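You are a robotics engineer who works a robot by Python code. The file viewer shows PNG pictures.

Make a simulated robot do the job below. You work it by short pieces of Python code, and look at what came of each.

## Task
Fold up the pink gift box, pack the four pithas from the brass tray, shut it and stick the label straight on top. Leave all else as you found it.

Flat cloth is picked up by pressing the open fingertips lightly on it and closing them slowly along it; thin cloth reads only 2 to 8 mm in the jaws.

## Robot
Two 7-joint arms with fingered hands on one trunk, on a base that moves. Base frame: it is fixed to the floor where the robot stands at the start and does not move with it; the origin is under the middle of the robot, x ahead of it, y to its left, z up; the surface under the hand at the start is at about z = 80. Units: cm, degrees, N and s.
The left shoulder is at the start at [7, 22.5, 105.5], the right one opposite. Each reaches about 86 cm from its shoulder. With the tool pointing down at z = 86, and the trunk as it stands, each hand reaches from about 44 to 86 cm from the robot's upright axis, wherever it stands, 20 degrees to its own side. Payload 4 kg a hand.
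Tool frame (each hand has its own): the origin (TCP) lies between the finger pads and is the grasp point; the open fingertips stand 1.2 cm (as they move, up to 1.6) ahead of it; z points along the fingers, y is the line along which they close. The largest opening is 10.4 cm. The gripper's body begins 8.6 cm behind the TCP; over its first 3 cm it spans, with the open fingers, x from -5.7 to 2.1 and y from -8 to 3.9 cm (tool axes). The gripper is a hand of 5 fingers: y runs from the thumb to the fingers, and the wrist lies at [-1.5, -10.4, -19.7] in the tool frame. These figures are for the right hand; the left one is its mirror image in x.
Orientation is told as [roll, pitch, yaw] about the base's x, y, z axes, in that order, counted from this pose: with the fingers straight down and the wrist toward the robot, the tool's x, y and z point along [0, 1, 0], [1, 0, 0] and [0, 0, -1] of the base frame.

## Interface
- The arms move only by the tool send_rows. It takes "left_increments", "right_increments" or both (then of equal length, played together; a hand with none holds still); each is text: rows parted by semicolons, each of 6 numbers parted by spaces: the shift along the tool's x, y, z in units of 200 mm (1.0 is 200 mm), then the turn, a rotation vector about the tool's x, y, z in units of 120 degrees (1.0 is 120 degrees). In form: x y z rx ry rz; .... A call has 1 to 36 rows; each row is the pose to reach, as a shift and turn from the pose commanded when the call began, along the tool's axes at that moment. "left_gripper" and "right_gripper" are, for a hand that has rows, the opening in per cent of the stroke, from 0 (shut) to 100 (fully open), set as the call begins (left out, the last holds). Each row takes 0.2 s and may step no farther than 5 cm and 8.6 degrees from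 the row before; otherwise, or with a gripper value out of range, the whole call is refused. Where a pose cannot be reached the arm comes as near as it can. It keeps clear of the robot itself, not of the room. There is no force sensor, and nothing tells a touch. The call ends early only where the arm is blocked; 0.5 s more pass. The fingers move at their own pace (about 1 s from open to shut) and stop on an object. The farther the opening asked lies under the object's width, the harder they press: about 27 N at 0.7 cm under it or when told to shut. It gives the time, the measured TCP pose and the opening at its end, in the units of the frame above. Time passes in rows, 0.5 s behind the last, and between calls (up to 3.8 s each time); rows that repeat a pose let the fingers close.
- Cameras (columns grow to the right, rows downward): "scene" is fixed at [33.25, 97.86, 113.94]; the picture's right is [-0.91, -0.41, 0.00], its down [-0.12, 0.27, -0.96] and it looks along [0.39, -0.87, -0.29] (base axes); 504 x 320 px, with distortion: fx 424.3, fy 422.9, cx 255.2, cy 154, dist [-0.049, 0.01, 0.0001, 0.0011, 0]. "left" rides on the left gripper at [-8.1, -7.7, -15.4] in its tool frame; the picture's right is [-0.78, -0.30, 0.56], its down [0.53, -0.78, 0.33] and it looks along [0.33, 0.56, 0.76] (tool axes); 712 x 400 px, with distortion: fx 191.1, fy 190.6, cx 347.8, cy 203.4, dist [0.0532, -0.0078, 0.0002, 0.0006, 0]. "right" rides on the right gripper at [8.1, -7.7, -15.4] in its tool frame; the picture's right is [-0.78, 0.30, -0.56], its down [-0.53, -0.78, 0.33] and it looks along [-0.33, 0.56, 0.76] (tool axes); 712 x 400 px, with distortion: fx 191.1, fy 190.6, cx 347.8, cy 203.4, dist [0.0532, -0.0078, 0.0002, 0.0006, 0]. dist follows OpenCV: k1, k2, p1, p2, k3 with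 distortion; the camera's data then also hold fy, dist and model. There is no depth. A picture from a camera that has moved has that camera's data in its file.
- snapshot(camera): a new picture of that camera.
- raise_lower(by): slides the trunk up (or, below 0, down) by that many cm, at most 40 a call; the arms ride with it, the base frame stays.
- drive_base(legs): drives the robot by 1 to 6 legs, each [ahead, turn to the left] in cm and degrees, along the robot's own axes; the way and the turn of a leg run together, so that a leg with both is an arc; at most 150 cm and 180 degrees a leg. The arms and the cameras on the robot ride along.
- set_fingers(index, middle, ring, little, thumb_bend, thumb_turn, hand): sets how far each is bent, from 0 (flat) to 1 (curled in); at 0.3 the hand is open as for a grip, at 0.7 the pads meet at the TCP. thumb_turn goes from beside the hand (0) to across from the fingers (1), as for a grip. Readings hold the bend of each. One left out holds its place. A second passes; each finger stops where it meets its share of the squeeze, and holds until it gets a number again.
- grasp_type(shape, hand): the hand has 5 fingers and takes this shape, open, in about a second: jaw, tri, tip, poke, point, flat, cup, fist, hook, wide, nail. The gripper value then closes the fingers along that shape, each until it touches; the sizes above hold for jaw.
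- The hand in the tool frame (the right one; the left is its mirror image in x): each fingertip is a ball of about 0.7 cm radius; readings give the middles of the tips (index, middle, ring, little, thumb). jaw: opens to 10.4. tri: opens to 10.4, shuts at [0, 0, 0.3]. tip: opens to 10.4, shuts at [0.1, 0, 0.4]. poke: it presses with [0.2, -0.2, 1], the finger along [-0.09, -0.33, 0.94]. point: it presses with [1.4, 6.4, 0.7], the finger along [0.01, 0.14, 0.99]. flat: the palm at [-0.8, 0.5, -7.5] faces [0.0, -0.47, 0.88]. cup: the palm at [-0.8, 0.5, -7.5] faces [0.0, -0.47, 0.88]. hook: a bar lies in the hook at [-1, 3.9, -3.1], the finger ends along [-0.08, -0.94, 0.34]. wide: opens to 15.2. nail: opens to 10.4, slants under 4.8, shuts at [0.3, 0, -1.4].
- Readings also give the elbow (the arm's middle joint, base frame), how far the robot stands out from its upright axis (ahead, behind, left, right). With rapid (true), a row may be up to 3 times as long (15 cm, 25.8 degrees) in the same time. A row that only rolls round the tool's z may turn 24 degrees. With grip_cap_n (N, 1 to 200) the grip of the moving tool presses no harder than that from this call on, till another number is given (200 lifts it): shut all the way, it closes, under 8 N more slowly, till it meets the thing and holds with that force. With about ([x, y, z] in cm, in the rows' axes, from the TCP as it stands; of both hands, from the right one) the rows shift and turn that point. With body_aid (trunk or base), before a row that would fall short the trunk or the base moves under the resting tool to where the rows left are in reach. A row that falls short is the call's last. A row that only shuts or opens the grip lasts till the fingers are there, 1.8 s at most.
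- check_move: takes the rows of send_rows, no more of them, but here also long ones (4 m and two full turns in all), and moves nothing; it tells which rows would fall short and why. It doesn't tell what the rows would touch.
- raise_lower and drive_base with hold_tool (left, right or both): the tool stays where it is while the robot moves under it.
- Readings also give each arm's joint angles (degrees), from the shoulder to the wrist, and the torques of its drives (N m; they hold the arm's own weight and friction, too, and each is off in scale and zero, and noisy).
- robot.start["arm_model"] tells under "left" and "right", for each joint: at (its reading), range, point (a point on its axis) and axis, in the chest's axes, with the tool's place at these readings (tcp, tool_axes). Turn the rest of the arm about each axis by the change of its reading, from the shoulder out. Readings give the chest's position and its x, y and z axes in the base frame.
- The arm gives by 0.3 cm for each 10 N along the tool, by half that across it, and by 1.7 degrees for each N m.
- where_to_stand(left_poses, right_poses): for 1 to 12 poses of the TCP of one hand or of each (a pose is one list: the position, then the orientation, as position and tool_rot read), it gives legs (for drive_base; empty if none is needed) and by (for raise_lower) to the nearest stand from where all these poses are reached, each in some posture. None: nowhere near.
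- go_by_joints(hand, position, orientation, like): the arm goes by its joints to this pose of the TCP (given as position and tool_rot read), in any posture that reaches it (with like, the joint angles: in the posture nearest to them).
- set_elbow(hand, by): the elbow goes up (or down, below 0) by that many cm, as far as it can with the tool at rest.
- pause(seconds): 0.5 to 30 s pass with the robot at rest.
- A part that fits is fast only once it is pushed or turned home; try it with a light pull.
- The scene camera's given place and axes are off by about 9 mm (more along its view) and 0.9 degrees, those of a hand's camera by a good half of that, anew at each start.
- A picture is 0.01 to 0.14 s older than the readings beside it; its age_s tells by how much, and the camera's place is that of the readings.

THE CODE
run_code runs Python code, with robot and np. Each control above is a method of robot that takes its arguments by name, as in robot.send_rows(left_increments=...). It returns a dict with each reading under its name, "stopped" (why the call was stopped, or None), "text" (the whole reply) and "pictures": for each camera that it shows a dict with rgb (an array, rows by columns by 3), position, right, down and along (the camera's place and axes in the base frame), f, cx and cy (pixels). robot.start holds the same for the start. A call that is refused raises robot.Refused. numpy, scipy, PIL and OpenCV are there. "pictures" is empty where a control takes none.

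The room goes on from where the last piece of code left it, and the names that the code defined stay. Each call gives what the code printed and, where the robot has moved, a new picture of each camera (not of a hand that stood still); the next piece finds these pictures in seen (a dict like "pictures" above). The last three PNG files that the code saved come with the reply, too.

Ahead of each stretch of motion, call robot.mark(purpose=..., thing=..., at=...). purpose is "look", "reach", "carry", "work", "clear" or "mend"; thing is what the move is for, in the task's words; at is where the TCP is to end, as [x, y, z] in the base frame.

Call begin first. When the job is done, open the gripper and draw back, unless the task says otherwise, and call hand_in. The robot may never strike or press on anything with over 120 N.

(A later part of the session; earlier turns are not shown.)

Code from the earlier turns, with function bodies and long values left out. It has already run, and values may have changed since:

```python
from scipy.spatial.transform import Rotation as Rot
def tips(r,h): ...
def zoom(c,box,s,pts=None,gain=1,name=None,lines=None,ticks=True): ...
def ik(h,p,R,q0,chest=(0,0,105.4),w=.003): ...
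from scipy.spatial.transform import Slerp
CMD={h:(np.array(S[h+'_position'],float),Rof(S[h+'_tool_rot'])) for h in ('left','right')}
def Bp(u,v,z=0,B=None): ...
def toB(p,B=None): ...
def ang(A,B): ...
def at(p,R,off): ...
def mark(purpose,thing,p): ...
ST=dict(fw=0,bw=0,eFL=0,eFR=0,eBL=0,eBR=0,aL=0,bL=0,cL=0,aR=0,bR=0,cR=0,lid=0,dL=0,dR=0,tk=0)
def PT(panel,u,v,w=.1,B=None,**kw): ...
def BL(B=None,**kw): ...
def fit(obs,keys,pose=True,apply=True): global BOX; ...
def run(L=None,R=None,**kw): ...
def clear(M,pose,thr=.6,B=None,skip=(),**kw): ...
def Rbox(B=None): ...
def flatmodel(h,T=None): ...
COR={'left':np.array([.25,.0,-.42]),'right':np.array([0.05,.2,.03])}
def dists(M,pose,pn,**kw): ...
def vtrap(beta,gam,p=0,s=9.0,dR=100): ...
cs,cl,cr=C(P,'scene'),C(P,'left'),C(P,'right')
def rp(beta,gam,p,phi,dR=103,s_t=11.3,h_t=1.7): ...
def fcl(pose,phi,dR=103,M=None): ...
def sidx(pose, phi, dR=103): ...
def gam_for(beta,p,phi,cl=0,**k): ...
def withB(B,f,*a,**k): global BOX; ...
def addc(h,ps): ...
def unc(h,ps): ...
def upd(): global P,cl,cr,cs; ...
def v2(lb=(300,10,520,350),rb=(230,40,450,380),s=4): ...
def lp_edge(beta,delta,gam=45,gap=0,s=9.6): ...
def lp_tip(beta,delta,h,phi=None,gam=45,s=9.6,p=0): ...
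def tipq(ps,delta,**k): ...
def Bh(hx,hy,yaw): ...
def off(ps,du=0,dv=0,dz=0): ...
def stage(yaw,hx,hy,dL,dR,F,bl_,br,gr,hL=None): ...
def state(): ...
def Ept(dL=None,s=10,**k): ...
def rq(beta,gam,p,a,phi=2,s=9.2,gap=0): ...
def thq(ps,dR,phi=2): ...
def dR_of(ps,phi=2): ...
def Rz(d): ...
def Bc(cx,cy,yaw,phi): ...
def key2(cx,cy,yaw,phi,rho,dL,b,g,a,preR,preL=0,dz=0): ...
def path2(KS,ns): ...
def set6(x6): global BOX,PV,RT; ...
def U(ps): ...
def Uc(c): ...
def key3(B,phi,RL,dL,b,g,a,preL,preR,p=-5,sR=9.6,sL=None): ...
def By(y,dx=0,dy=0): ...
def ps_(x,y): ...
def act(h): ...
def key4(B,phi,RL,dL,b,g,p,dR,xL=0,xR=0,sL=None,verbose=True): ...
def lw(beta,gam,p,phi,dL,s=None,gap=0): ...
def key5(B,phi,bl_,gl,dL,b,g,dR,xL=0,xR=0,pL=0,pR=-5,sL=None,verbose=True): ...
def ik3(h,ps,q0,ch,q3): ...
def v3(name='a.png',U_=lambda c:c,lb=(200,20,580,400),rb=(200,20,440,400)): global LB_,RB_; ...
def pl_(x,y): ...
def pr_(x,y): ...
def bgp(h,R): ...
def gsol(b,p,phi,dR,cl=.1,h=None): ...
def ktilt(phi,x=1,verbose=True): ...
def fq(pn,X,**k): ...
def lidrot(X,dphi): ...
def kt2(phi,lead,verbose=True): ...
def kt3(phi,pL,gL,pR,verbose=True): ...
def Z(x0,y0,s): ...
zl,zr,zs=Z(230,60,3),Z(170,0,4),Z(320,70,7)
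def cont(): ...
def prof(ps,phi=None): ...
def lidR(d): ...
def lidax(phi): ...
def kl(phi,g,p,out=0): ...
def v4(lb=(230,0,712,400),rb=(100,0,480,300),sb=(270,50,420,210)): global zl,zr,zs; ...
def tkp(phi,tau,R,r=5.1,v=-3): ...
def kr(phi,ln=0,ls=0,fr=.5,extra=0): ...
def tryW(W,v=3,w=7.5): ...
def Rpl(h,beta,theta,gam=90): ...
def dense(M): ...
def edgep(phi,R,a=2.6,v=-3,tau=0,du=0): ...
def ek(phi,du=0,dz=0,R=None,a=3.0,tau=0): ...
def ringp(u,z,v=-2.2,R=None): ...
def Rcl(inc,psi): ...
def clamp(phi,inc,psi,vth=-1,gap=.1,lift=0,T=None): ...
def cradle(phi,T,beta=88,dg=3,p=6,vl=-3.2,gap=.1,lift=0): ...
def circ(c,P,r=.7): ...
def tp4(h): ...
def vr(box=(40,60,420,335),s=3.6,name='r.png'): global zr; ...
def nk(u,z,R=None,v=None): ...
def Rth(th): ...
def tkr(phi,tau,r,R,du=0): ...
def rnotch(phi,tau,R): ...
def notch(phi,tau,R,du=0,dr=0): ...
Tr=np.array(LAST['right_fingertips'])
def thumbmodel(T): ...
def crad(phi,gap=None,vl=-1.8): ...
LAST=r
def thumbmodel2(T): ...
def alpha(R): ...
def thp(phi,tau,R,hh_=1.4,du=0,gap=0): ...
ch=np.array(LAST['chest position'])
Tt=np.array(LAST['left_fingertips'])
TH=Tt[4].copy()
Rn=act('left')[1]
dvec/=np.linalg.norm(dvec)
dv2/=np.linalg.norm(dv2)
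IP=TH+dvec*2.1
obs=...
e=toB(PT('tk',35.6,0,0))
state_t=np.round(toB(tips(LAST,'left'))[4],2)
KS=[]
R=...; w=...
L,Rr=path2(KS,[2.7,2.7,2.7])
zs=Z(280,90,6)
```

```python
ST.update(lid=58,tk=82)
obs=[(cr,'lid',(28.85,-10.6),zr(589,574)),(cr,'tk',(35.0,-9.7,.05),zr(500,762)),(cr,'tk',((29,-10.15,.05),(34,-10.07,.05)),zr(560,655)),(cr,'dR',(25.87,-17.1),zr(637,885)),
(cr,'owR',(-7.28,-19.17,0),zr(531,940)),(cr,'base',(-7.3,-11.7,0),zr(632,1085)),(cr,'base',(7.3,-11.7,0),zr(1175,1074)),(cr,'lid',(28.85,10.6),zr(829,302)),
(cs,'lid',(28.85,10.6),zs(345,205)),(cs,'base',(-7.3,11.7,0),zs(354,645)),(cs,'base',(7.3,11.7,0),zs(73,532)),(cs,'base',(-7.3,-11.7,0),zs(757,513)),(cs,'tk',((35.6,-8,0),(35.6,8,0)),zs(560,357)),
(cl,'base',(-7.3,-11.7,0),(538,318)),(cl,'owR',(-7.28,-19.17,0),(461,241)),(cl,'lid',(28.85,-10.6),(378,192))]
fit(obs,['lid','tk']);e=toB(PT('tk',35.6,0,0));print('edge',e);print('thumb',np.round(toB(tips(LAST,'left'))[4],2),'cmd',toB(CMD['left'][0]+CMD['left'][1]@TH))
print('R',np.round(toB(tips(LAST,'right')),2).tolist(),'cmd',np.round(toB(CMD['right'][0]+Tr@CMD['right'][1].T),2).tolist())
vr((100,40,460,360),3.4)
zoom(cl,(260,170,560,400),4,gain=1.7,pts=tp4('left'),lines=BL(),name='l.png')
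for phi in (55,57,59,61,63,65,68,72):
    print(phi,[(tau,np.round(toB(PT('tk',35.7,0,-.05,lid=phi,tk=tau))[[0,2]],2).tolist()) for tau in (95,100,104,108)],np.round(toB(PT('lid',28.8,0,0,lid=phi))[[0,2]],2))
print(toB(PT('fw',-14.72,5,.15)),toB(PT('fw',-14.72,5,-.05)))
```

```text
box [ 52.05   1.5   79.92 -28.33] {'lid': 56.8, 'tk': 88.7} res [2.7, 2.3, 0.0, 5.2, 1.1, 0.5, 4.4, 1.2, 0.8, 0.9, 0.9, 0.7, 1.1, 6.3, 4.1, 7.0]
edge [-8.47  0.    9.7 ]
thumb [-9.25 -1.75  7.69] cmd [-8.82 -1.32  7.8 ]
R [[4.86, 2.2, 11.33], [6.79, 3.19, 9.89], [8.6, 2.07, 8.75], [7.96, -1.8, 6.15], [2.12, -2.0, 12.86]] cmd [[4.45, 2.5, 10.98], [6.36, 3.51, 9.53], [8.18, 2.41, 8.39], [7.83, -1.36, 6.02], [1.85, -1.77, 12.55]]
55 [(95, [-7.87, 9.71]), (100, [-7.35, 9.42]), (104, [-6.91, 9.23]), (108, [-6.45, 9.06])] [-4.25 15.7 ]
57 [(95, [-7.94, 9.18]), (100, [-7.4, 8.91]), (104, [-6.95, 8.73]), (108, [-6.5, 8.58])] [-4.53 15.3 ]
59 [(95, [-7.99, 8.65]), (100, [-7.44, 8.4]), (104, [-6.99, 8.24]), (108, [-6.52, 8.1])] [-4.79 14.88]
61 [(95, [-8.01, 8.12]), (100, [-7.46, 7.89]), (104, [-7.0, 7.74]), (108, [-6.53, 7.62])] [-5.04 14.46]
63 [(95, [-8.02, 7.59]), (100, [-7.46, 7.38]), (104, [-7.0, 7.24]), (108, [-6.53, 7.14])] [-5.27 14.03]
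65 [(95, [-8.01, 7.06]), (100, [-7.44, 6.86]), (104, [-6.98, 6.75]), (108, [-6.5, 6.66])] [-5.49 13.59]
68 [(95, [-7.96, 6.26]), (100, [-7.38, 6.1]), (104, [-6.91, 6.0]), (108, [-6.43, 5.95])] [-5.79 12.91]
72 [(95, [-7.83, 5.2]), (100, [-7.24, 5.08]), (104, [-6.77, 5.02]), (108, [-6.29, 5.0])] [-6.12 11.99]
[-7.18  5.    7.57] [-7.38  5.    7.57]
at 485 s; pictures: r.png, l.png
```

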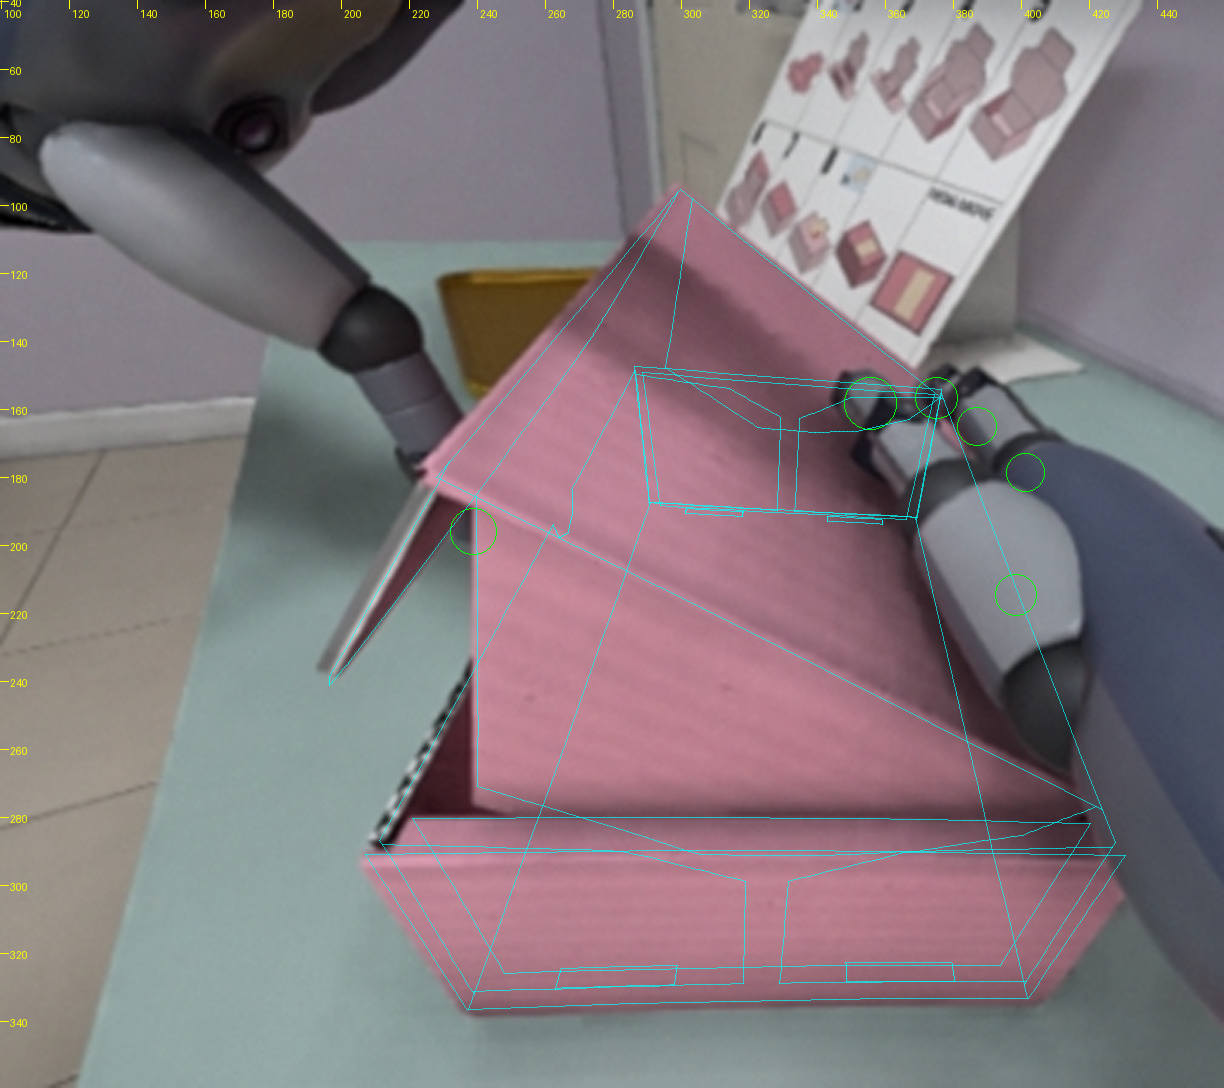

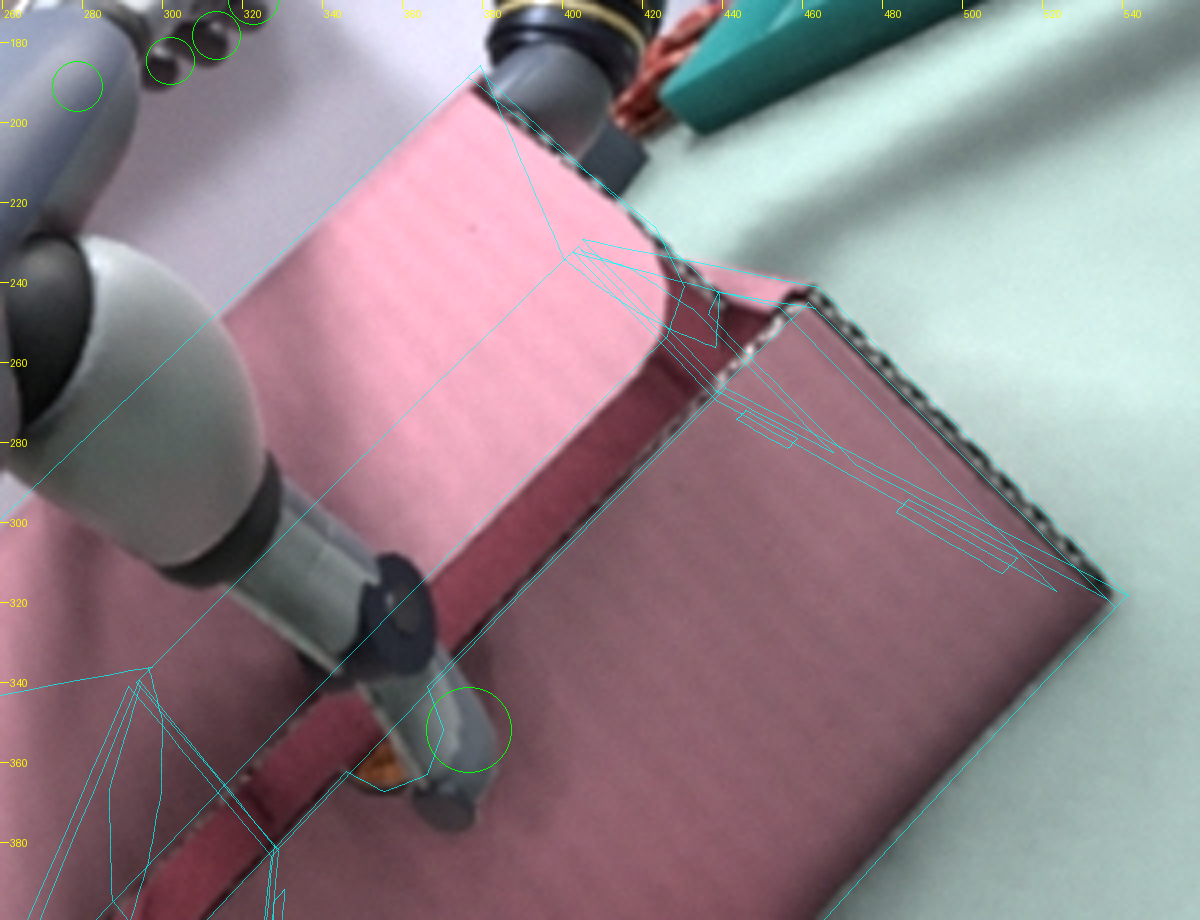

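```python
R=CMD['left'][1]
def tt(u,z,R=R,v=-1.4): return at(Bp(u,v,z),R,TH)
RU=crad(52.5,gap=-.2,vl=-1.4)
KS=[(tt(-8.45,8.6),crad(53.5,gap=-.2,vl=-1.4)),(tt(-7.8,9.1),RU),(tt(-6.95,9.25),RU)]
L,Rr=path2(KS,[2,2,2.2])
mark('work','tuck flap of the gift box',L[-1][0])
r=run(L,Rr)
upd();vr((100,40,460,360),3.4)
zoom(cl,(260,170,560,400),4,gain=1.7,pts=tp4('left'),lines=BL(lid=54,tk=105),name='l.png');zl=Z(260,170,4)
zoom(cs,(280,90,430,210),7,gain=1.8,pts=tp4('left'),lines=BL(lid=54,tk=105),name='c.png');zs=Z(280,90,7)
```

```text
t 487.2 chest [-2.08, 0.06, 114.5]
left pos [48.1  -1.56 94.93] err [-0.26  0.3  -0.09] rot err [0.02 0.18 0.4 ] open 15.2 wide elbow [20.23, 43.03, 93.23]
   q [33.4, 41.2, -56.6, 122.0, -0.5, -16.8, 41.1] tq [12.78, 0.77, 7.5, 4.81, -0.53, 0.87, 0.06]
   bend [0.14, 0.16, 0.13, 0.0, 0.0, 1.0] tips [[-0.56, 8.31, -1.55], [1.07, 8.33, -1.33], [2.67, 8.4, -1.62], [4.52, 7.67, -3.65], [-0.1, -8.42, -1.67]]
   tips in box [[0.66, -7.58, 22.46], [1.46, -6.15, 22.6], [1.87, -4.65, 23.08], [0.62, -2.26, 23.97], [-7.53, -1.39, 9.24]]
right pos [50.94 -4.01 85.73] err [ 0.22 -0.33  0.35] rot err [ 0.71 -0.14 -0.68] open 3.79 fingers elbow [21.53, -34.41, 88.36]
   q [28.9, 22.6, -24.0, 90.4, 83.1, -66.0, -13.5] tq [9.88, 1.37, 0.61, 4.48, 0.84, -1.24, -0.6]
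   bend [0.01, 0.0, 0.0, 0.27, 0.32, 0.03] tips [[1.24, 9.56, -2.5], [-1.05, 10.62, -1.86], [-3.29, 9.84, -2.3], [-4.64, 5.85, -2.0], [3.94, 5.41, -4.38]]
   tips in box [[5.04, 2.24, 11.26], [6.88, 3.26, 9.73], [8.64, 2.16, 8.49], [8.26, -1.42, 6.28], [2.48, -2.04, 13.03]]
at 487 s; pictures: scene, right, left, r.png, l.png, c.png
```

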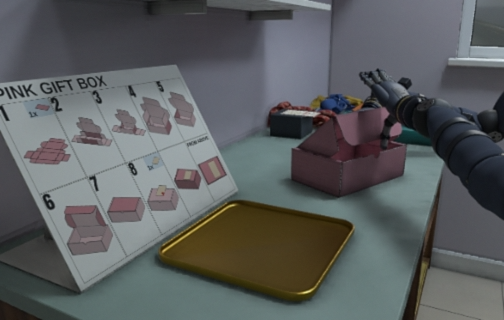

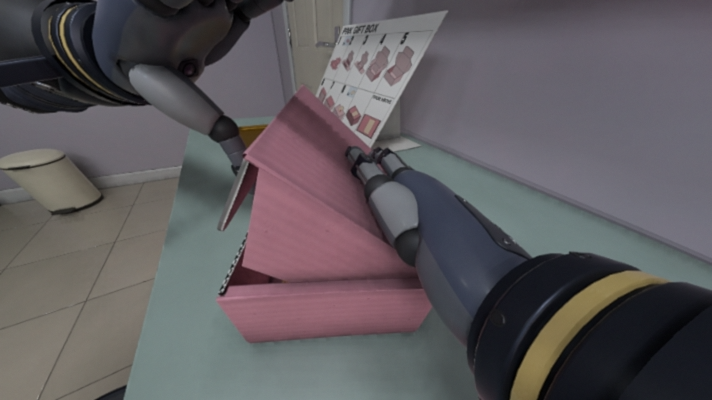

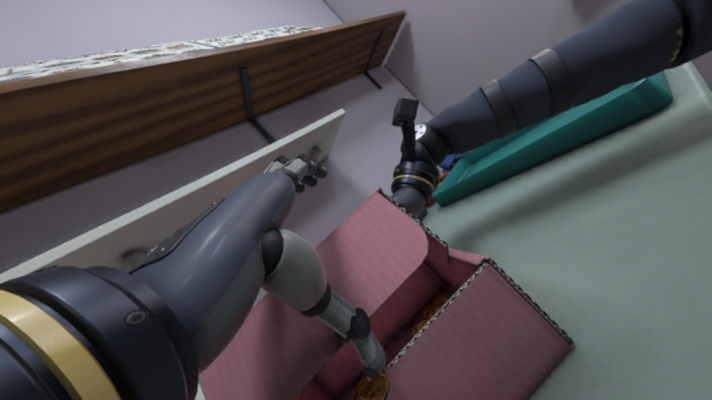

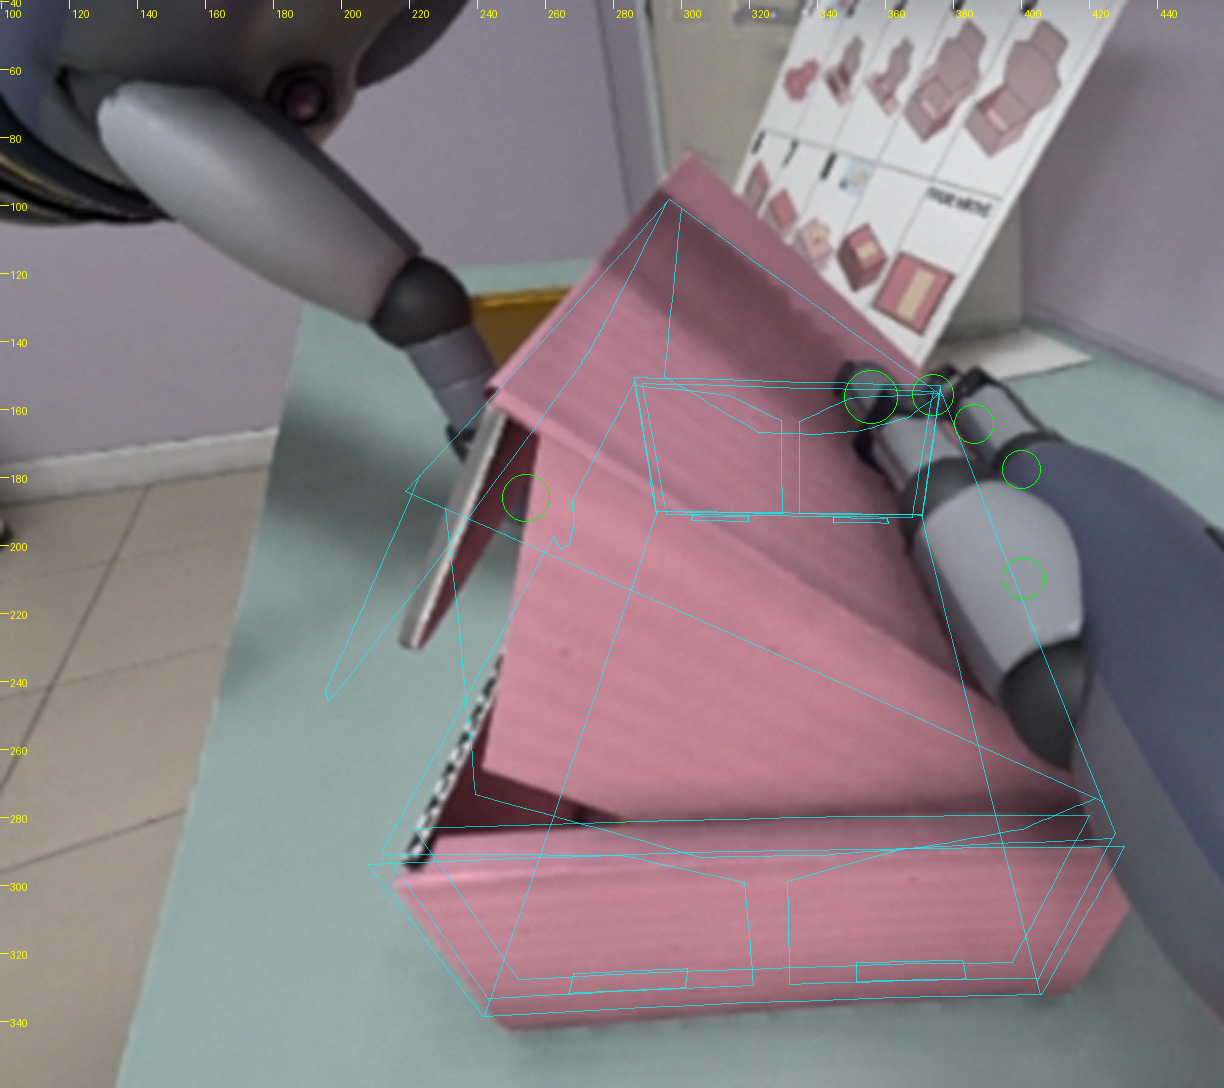

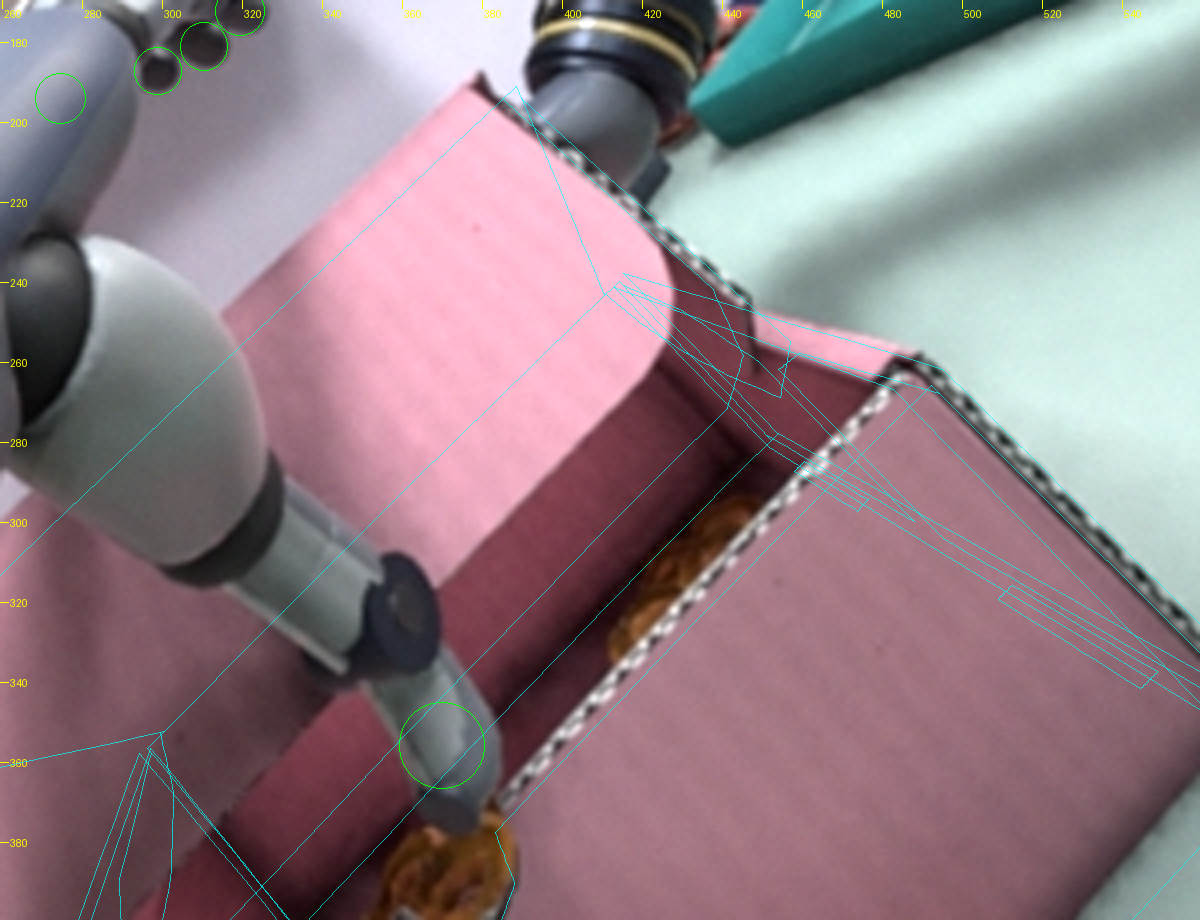

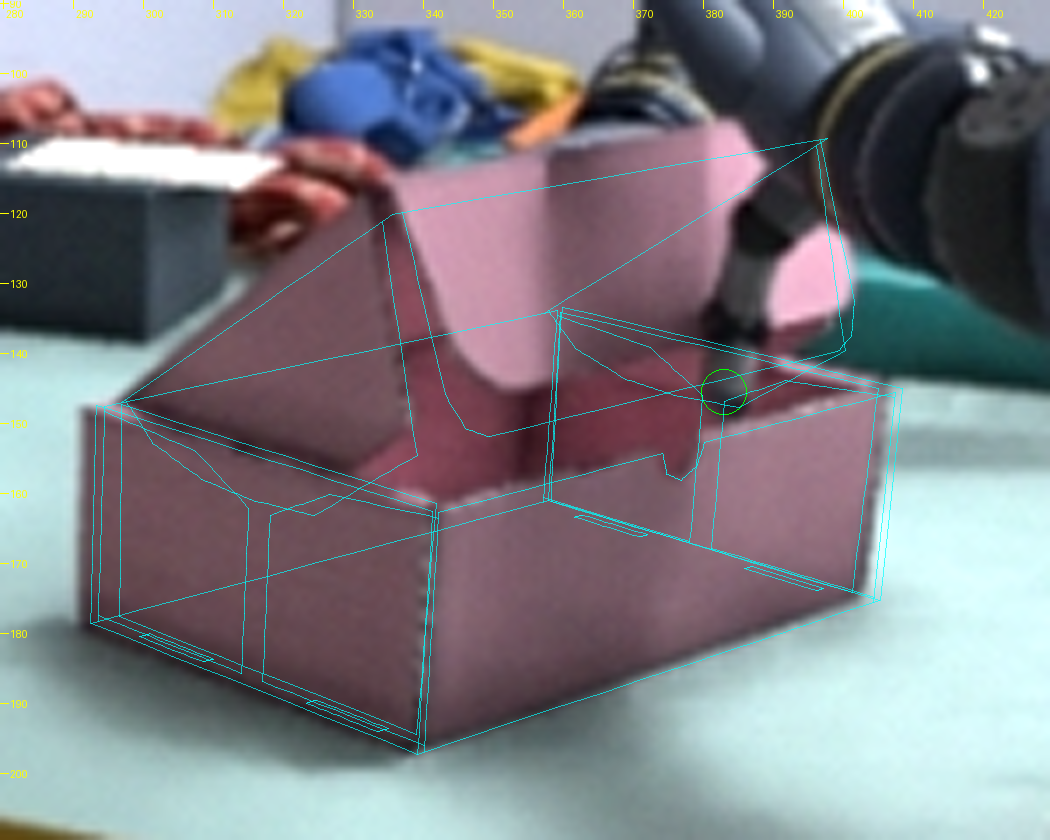

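```python
ST.update(lid=50,tk=98)
obs=[(cr,'lid',(28.85,-10.6),zr(487,393)),(cr,'tk',(35.0,-9.7,.05),zr(410,645)),(cr,'tk',((29,-10.15,.05),(34,-10.07,.05)),zr(455,520)),(cr,'dR',(25.87,-17.1),zr(483,768)),
(cr,'owR',(-7.28,-19.17,0),zr(393,885)),(cr,'base',(-7.3,-11.7,0),zr(508,1031)),(cr,'base',(7.3,-11.7,0),zr(1075,990)),(cr,'lid',(28.85,10.6),zr(688,151)),
(cs,'lid',(28.85,10.6),zs(380,173)),(cs,'base',(-7.3,11.7,0),zs(412,750)),(cs,'base',(7.3,11.7,0),zs(82,622)),(cs,'base',(-7.3,-11.7,0),zs(868,595)),(cs,'tk',((35.6,-8,0),(35.6,8,0)),zs(620,366)),
(cl,'tk',((35.6,-8,0),(35.6,8,0)),zl(550,475)),(cl,'fw',((-14.72,-10,.05),(-14.72,-2,.05)),zl(700,585)),(cl,'lid',(28.85,-10.6),zl(480,75))]
fit(obs,['lid','tk']);e=toB(PT('tk',35.6,0,0));print('edge',e);print('thumb',np.round(toB(tips(LAST,'left'))[4],2),'cmd',toB(CMD['left'][0]+CMD['left'][1]@TH))
print('R',np.round(toB(tips(LAST,'right')),2).tolist(),'cmd',np.round(toB(CMD['right'][0]+Tr@CMD['right'][1].T),2).tolist())
vr((100,40,460,360),3.4)
print(clear(flatmodel('right',LAST['right_fingertips']),act('right'),.6))
```

```text
box [ 52.25   1.4   79.92 -26.73] {'lid': 49.7, 'tk': 100.1} res [1.8, 4.2, 0.1, 4.8, 1.8, 1.9, 4.3, 1.7, 1.2, 1.9, 1.0, 0.6, 0.8, 2.8, 1.2, 3.3]
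edge [-7.01  0.   10.82]
thumb [-7.79 -1.19  9.24] cmd [-7.21 -1.21  9.25]
R [[4.87, 2.09, 11.26], [6.74, 3.06, 9.73], [8.47, 1.91, 8.49], [7.99, -1.65, 6.28], [2.19, -2.12, 13.03]] cmd [[4.41, 2.4, 10.83], [6.28, 3.37, 9.3], [8.02, 2.23, 8.08], [7.49, -1.53, 5.72], [1.79, -1.81, 12.51]]
{'lit-bw-': -0.0, 'lit2-bw-': 0.2, 'lit1-bw-': 0.2, 'idx-lid-': 0.5, 'mid-lid-': 0.5, 'lit-lid-': 0.4, 'th2-lid-': -0.4, 'lit2-lid-': 0.2, 'lit1-lid-': 0.2, 'th-lid-': 0.1, 'th2-dR+': -0.3}
at 487 s; pictures: r.png
```

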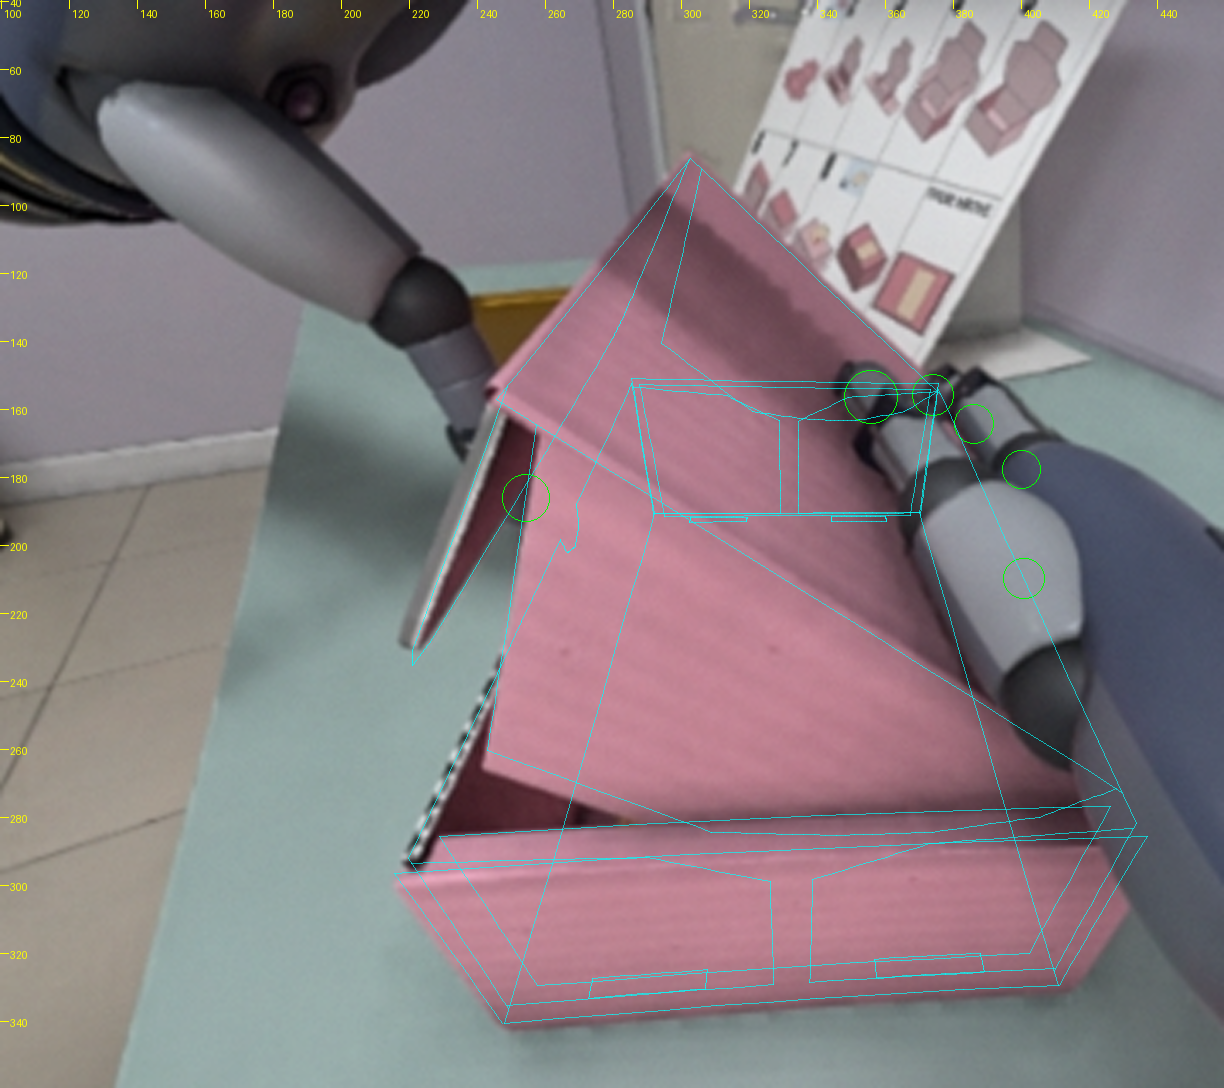

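```python
R0_=CMD['left'][1];R1=Rpl('left',26,-19,88)
print(round(alpha(R0_)),round(alpha(R1)),ang(R0_,R1))
Rm_=Slerp([0,1],Rot.from_matrix([R0_,R1]))
KS=[(tt(-6.95,9.2,Rm_(.5).as_matrix(),-1.2),crad(54.5,gap=-.5,vl=-1.5)),(tt(-6.65,9.2,R1,-1.2),crad(59,gap=-.5,vl=-1.5))]
print([np.round(toB(k[1][0]+Tr@k[1][1].T),1).tolist() for k in KS])
L,Rr=path2(KS,[2.5,3.2])
mark('work','lid and tuck flap of the gift box',Rr[-1][0])
r=run(L,Rr)
upd();vr((100,40,460,360),3.4)
zoom(cl,(260,170,560,400),4,gain=1.7,pts=tp4('left'),lines=BL(lid=57,tk=106),name='l.png');zl=Z(260,170,4)
zoom(cs,(280,90,430,210),7,gain=1.8,pts=tp4('left'),lines=BL(lid=57,tk=106),name='c.png');zs=Z(280,90,7)
```

```text
91 82 9.039710748348119
[[[4.1, 2.4, 11.0], [6.0, 3.5, 9.5], [7.8, 2.4, 8.4], [7.5, -1.4, 6.0], [1.5, -1.9, 12.6]], [[3.6, 2.4, 10.9], [5.6, 3.4, 9.6], [7.6, 2.4, 8.6], [7.5, -1.4, 6.2], [1.0, -1.9, 12.2]]]
t 489.0 chest [-2.09, 0.09, 114.51]
left pos [49.31 -2.41 94.24] err [-0.31  0.13  0.22] rot err [-0.29 -0.23  0.49] open 15.2 wide elbow [24.2, 42.81, 97.1]
   q [46.1, 41.6, -66.5, 120.1, 7.9, -24.0, 44.2] tq [13.54, 0.86, 7.23, 3.97, -0.51, 0.97, 0.13]
   bend [0.14, 0.16, 0.13, 0.0, 0.0, 1.0] tips [[-0.56, 8.31, -1.55], [1.07, 8.33, -1.33], [2.67, 8.4, -1.62], [4.52, 7.67, -3.65], [0.11, -8.37, -1.63]]
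   tips in box [[2.77, -7.9, 21.26], [3.61, -6.48, 21.3], [4.13, -5.0, 21.73], [3.07, -2.59, 22.81], [-7.0, -1.2, 9.49]]
right pos [50.98 -4.14 85.23] err [ 0.14 -0.25  0.17] rot err [ 0.55  0.33 -0.68] open 3.7 fingers elbow [21.35, -34.78, 88.72]
   q [29.1, 23.2, -25.0, 91.6, 81.3, -65.5, -18.1] tq [11.38, 3.12, 1.89, 4.79, 0.73, -0.35, -0.53]
   bend [0.01, 0.0, 0.0, 0.29, 0.32, 0.03] tips [[1.24, 9.56, -2.5], [-1.05, 10.62, -1.86], [-3.29, 9.84, -2.3], [-4.51, 5.72, -1.92], [3.86, 5.51, -4.27]]
   tips in box [[4.03, 2.16, 11.06], [6.03, 3.19, 9.75], [7.92, 2.1, 8.73], [7.66, -1.56, 6.46], [1.39, -2.02, 12.47]]
at 489 s; pictures: scene, right, left, r.png, l.png, c.png
```

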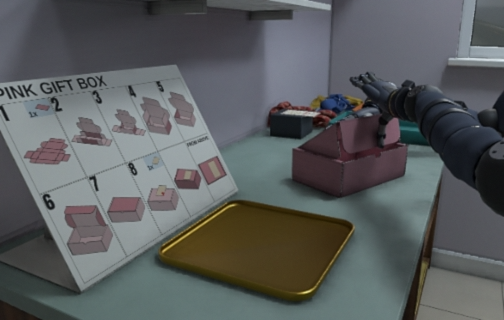

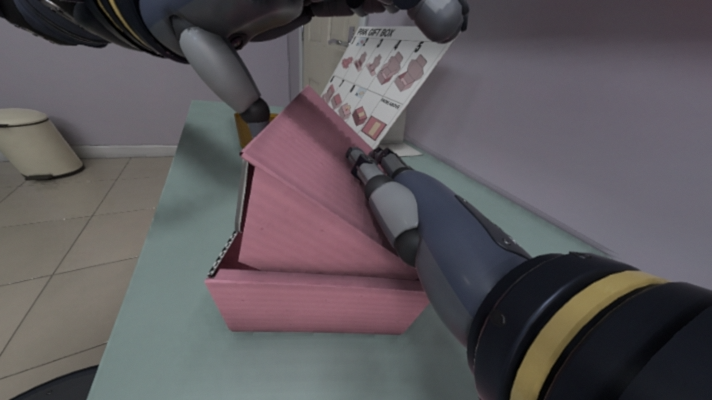

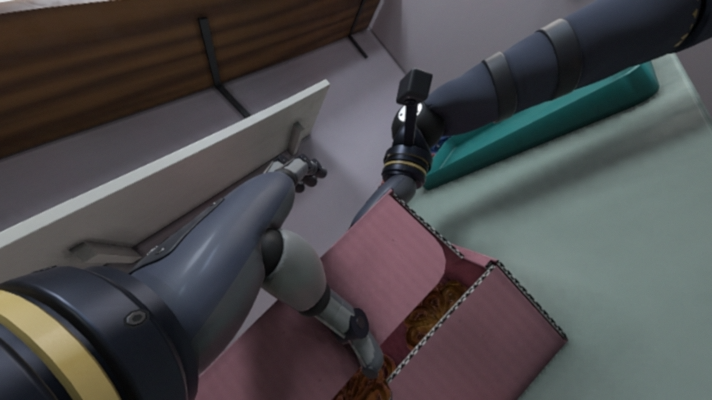

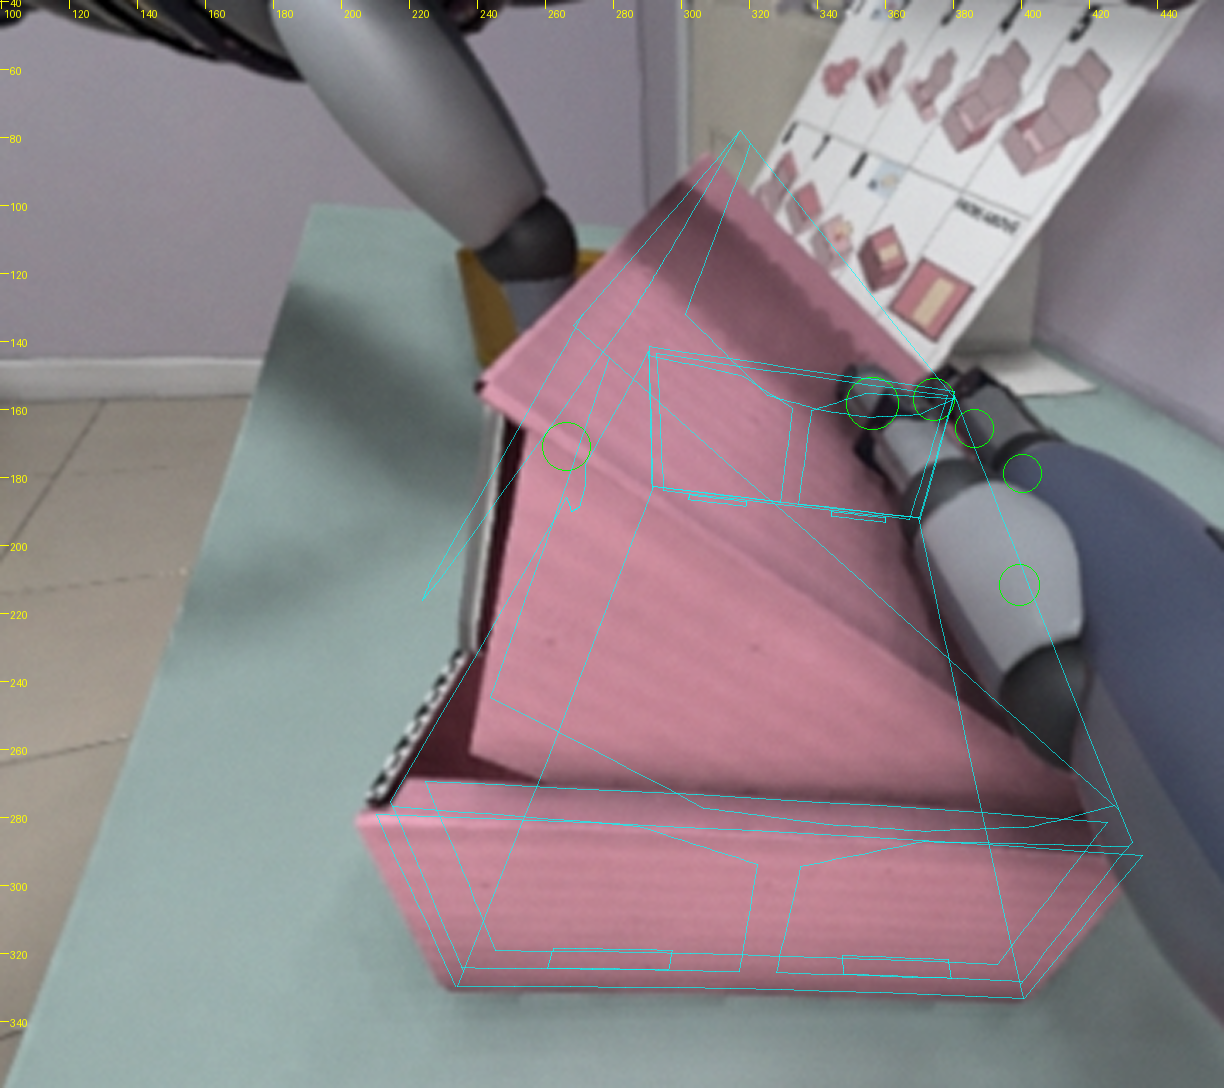

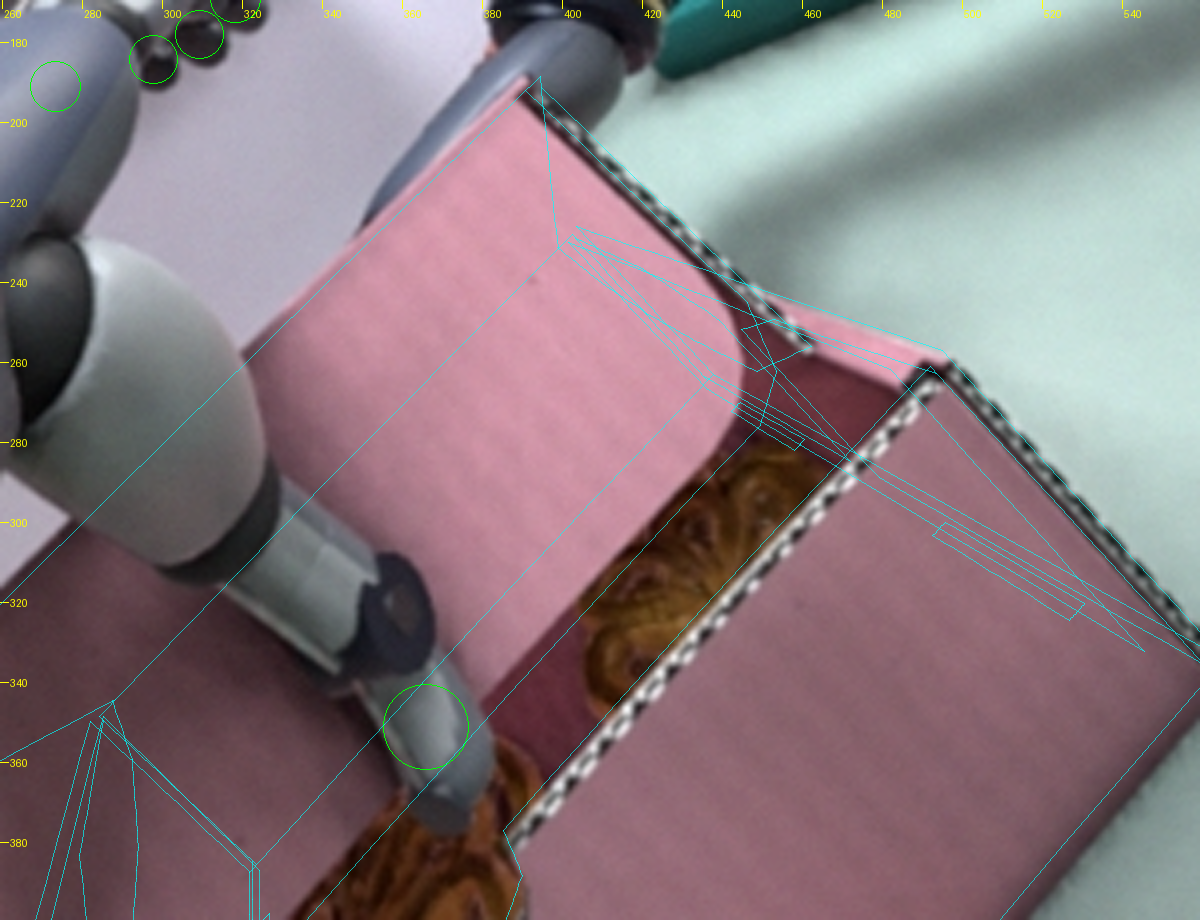

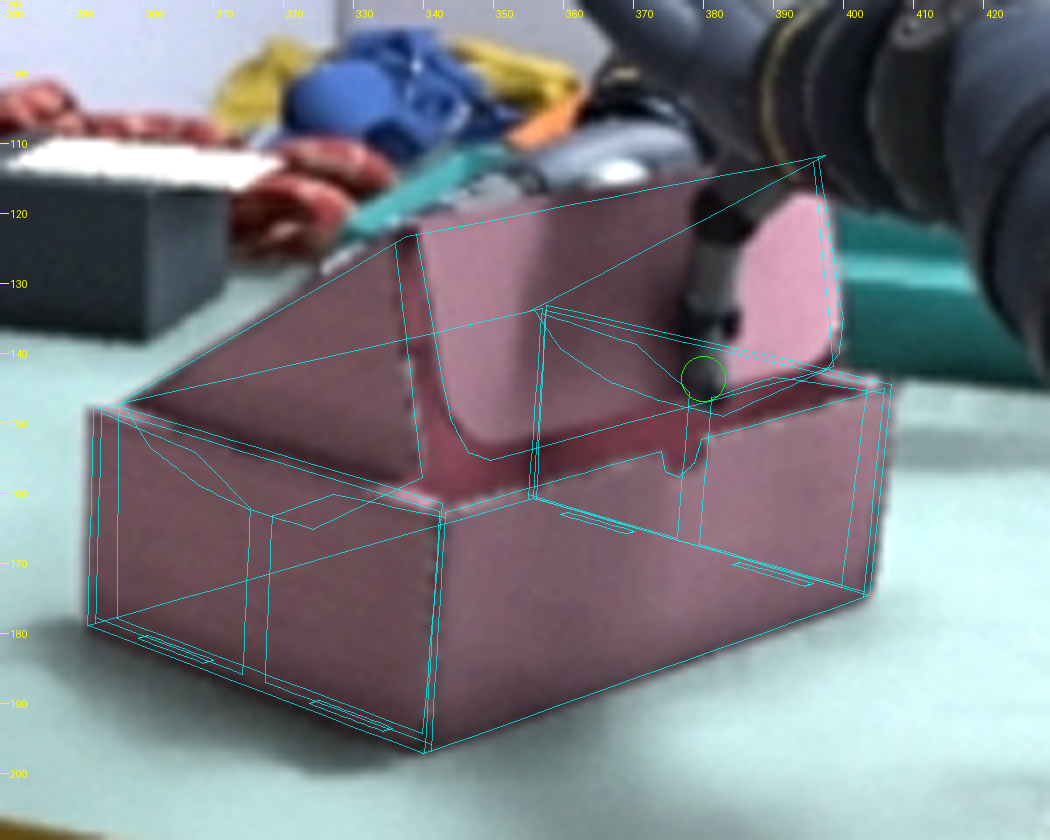

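```python
KS=[(tt(-6.7,9.3,R1,-1.2),crad(64,gap=-.45,vl=-1.5)),(tt(-6.85,9.3,R1,-1.2),crad(69.5,gap=-.35,vl=-1.5))]
L,Rr=path2(KS,[2.5,2.7])
mark('work','lid and tuck flap of the gift box',Rr[-1][0])
r=run(L,Rr)
upd();vr((100,40,460,360),3.4)
zoom(cl,(260,170,560,400),4,gain=1.7,pts=tp4('left'),lines=BL(lid=67,tk=105),name='l.png');zl=Z(260,170,4)
zoom(cs,(280,90,430,210),7,gain=1.8,pts=tp4('left'),lines=BL(lid=67,tk=105),name='c.png');zs=Z(280,90,7)
```

```text
t 490.7 chest [-2.21, 0.02, 114.61]
left pos [49.02 -2.44 94.38] err [-0.42  0.01  0.26] rot err [-0.33 -0.17  0.52] open 15.2 wide elbow [23.68, 43.5, 96.98]
   q [45.8, 41.9, -66.3, 120.6, 7.8, -24.3, 44.3] tq [13.47, 0.37, 8.76, 3.9, -0.88, 0.74, 0.07]
   bend [0.14, 0.16, 0.13, 0.0, 0.0, 1.0] tips [[-0.56, 8.31, -1.55], [1.07, 8.33, -1.33], [2.67, 8.4, -1.62], [4.52, 7.67, -3.65], [-0.11, -8.47, -1.64]]
   tips in box [[2.53, -8.04, 21.4], [3.37, -6.63, 21.44], [3.88, -5.14, 21.86], [2.83, -2.74, 22.95], [-7.41, -1.53, 9.54]]
right pos [51.31 -4.37 84.46] err [ 0.02 -0.15  0.38] rot err [ 1.16  0.34 -0.65] open 3.59 fingers elbow [20.48, -35.35, 88.37]
   q [27.5, 24.3, -26.0, 95.2, 76.8, -61.6, -24.6] tq [7.97, 2.2, 0.15, 3.32, 0.35, -1.19, -0.8]
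   bend [0.01, 0.0, 0.0, 0.34, 0.33, 0.06] tips [[1.24, 9.56, -2.5], [-1.05, 10.62, -1.86], [-3.29, 9.84, -2.3], [-4.47, 5.15, -1.56], [3.74, 5.68, -4.5]]
   tips in box [[3.13, 2.03, 10.82], [5.32, 3.11, 9.93], [7.4, 2.08, 9.28], [7.4, -1.9, 6.43], [0.54, -2.16, 11.85]]
at 491 s; pictures: scene, right, r.png, l.png, c.png
```

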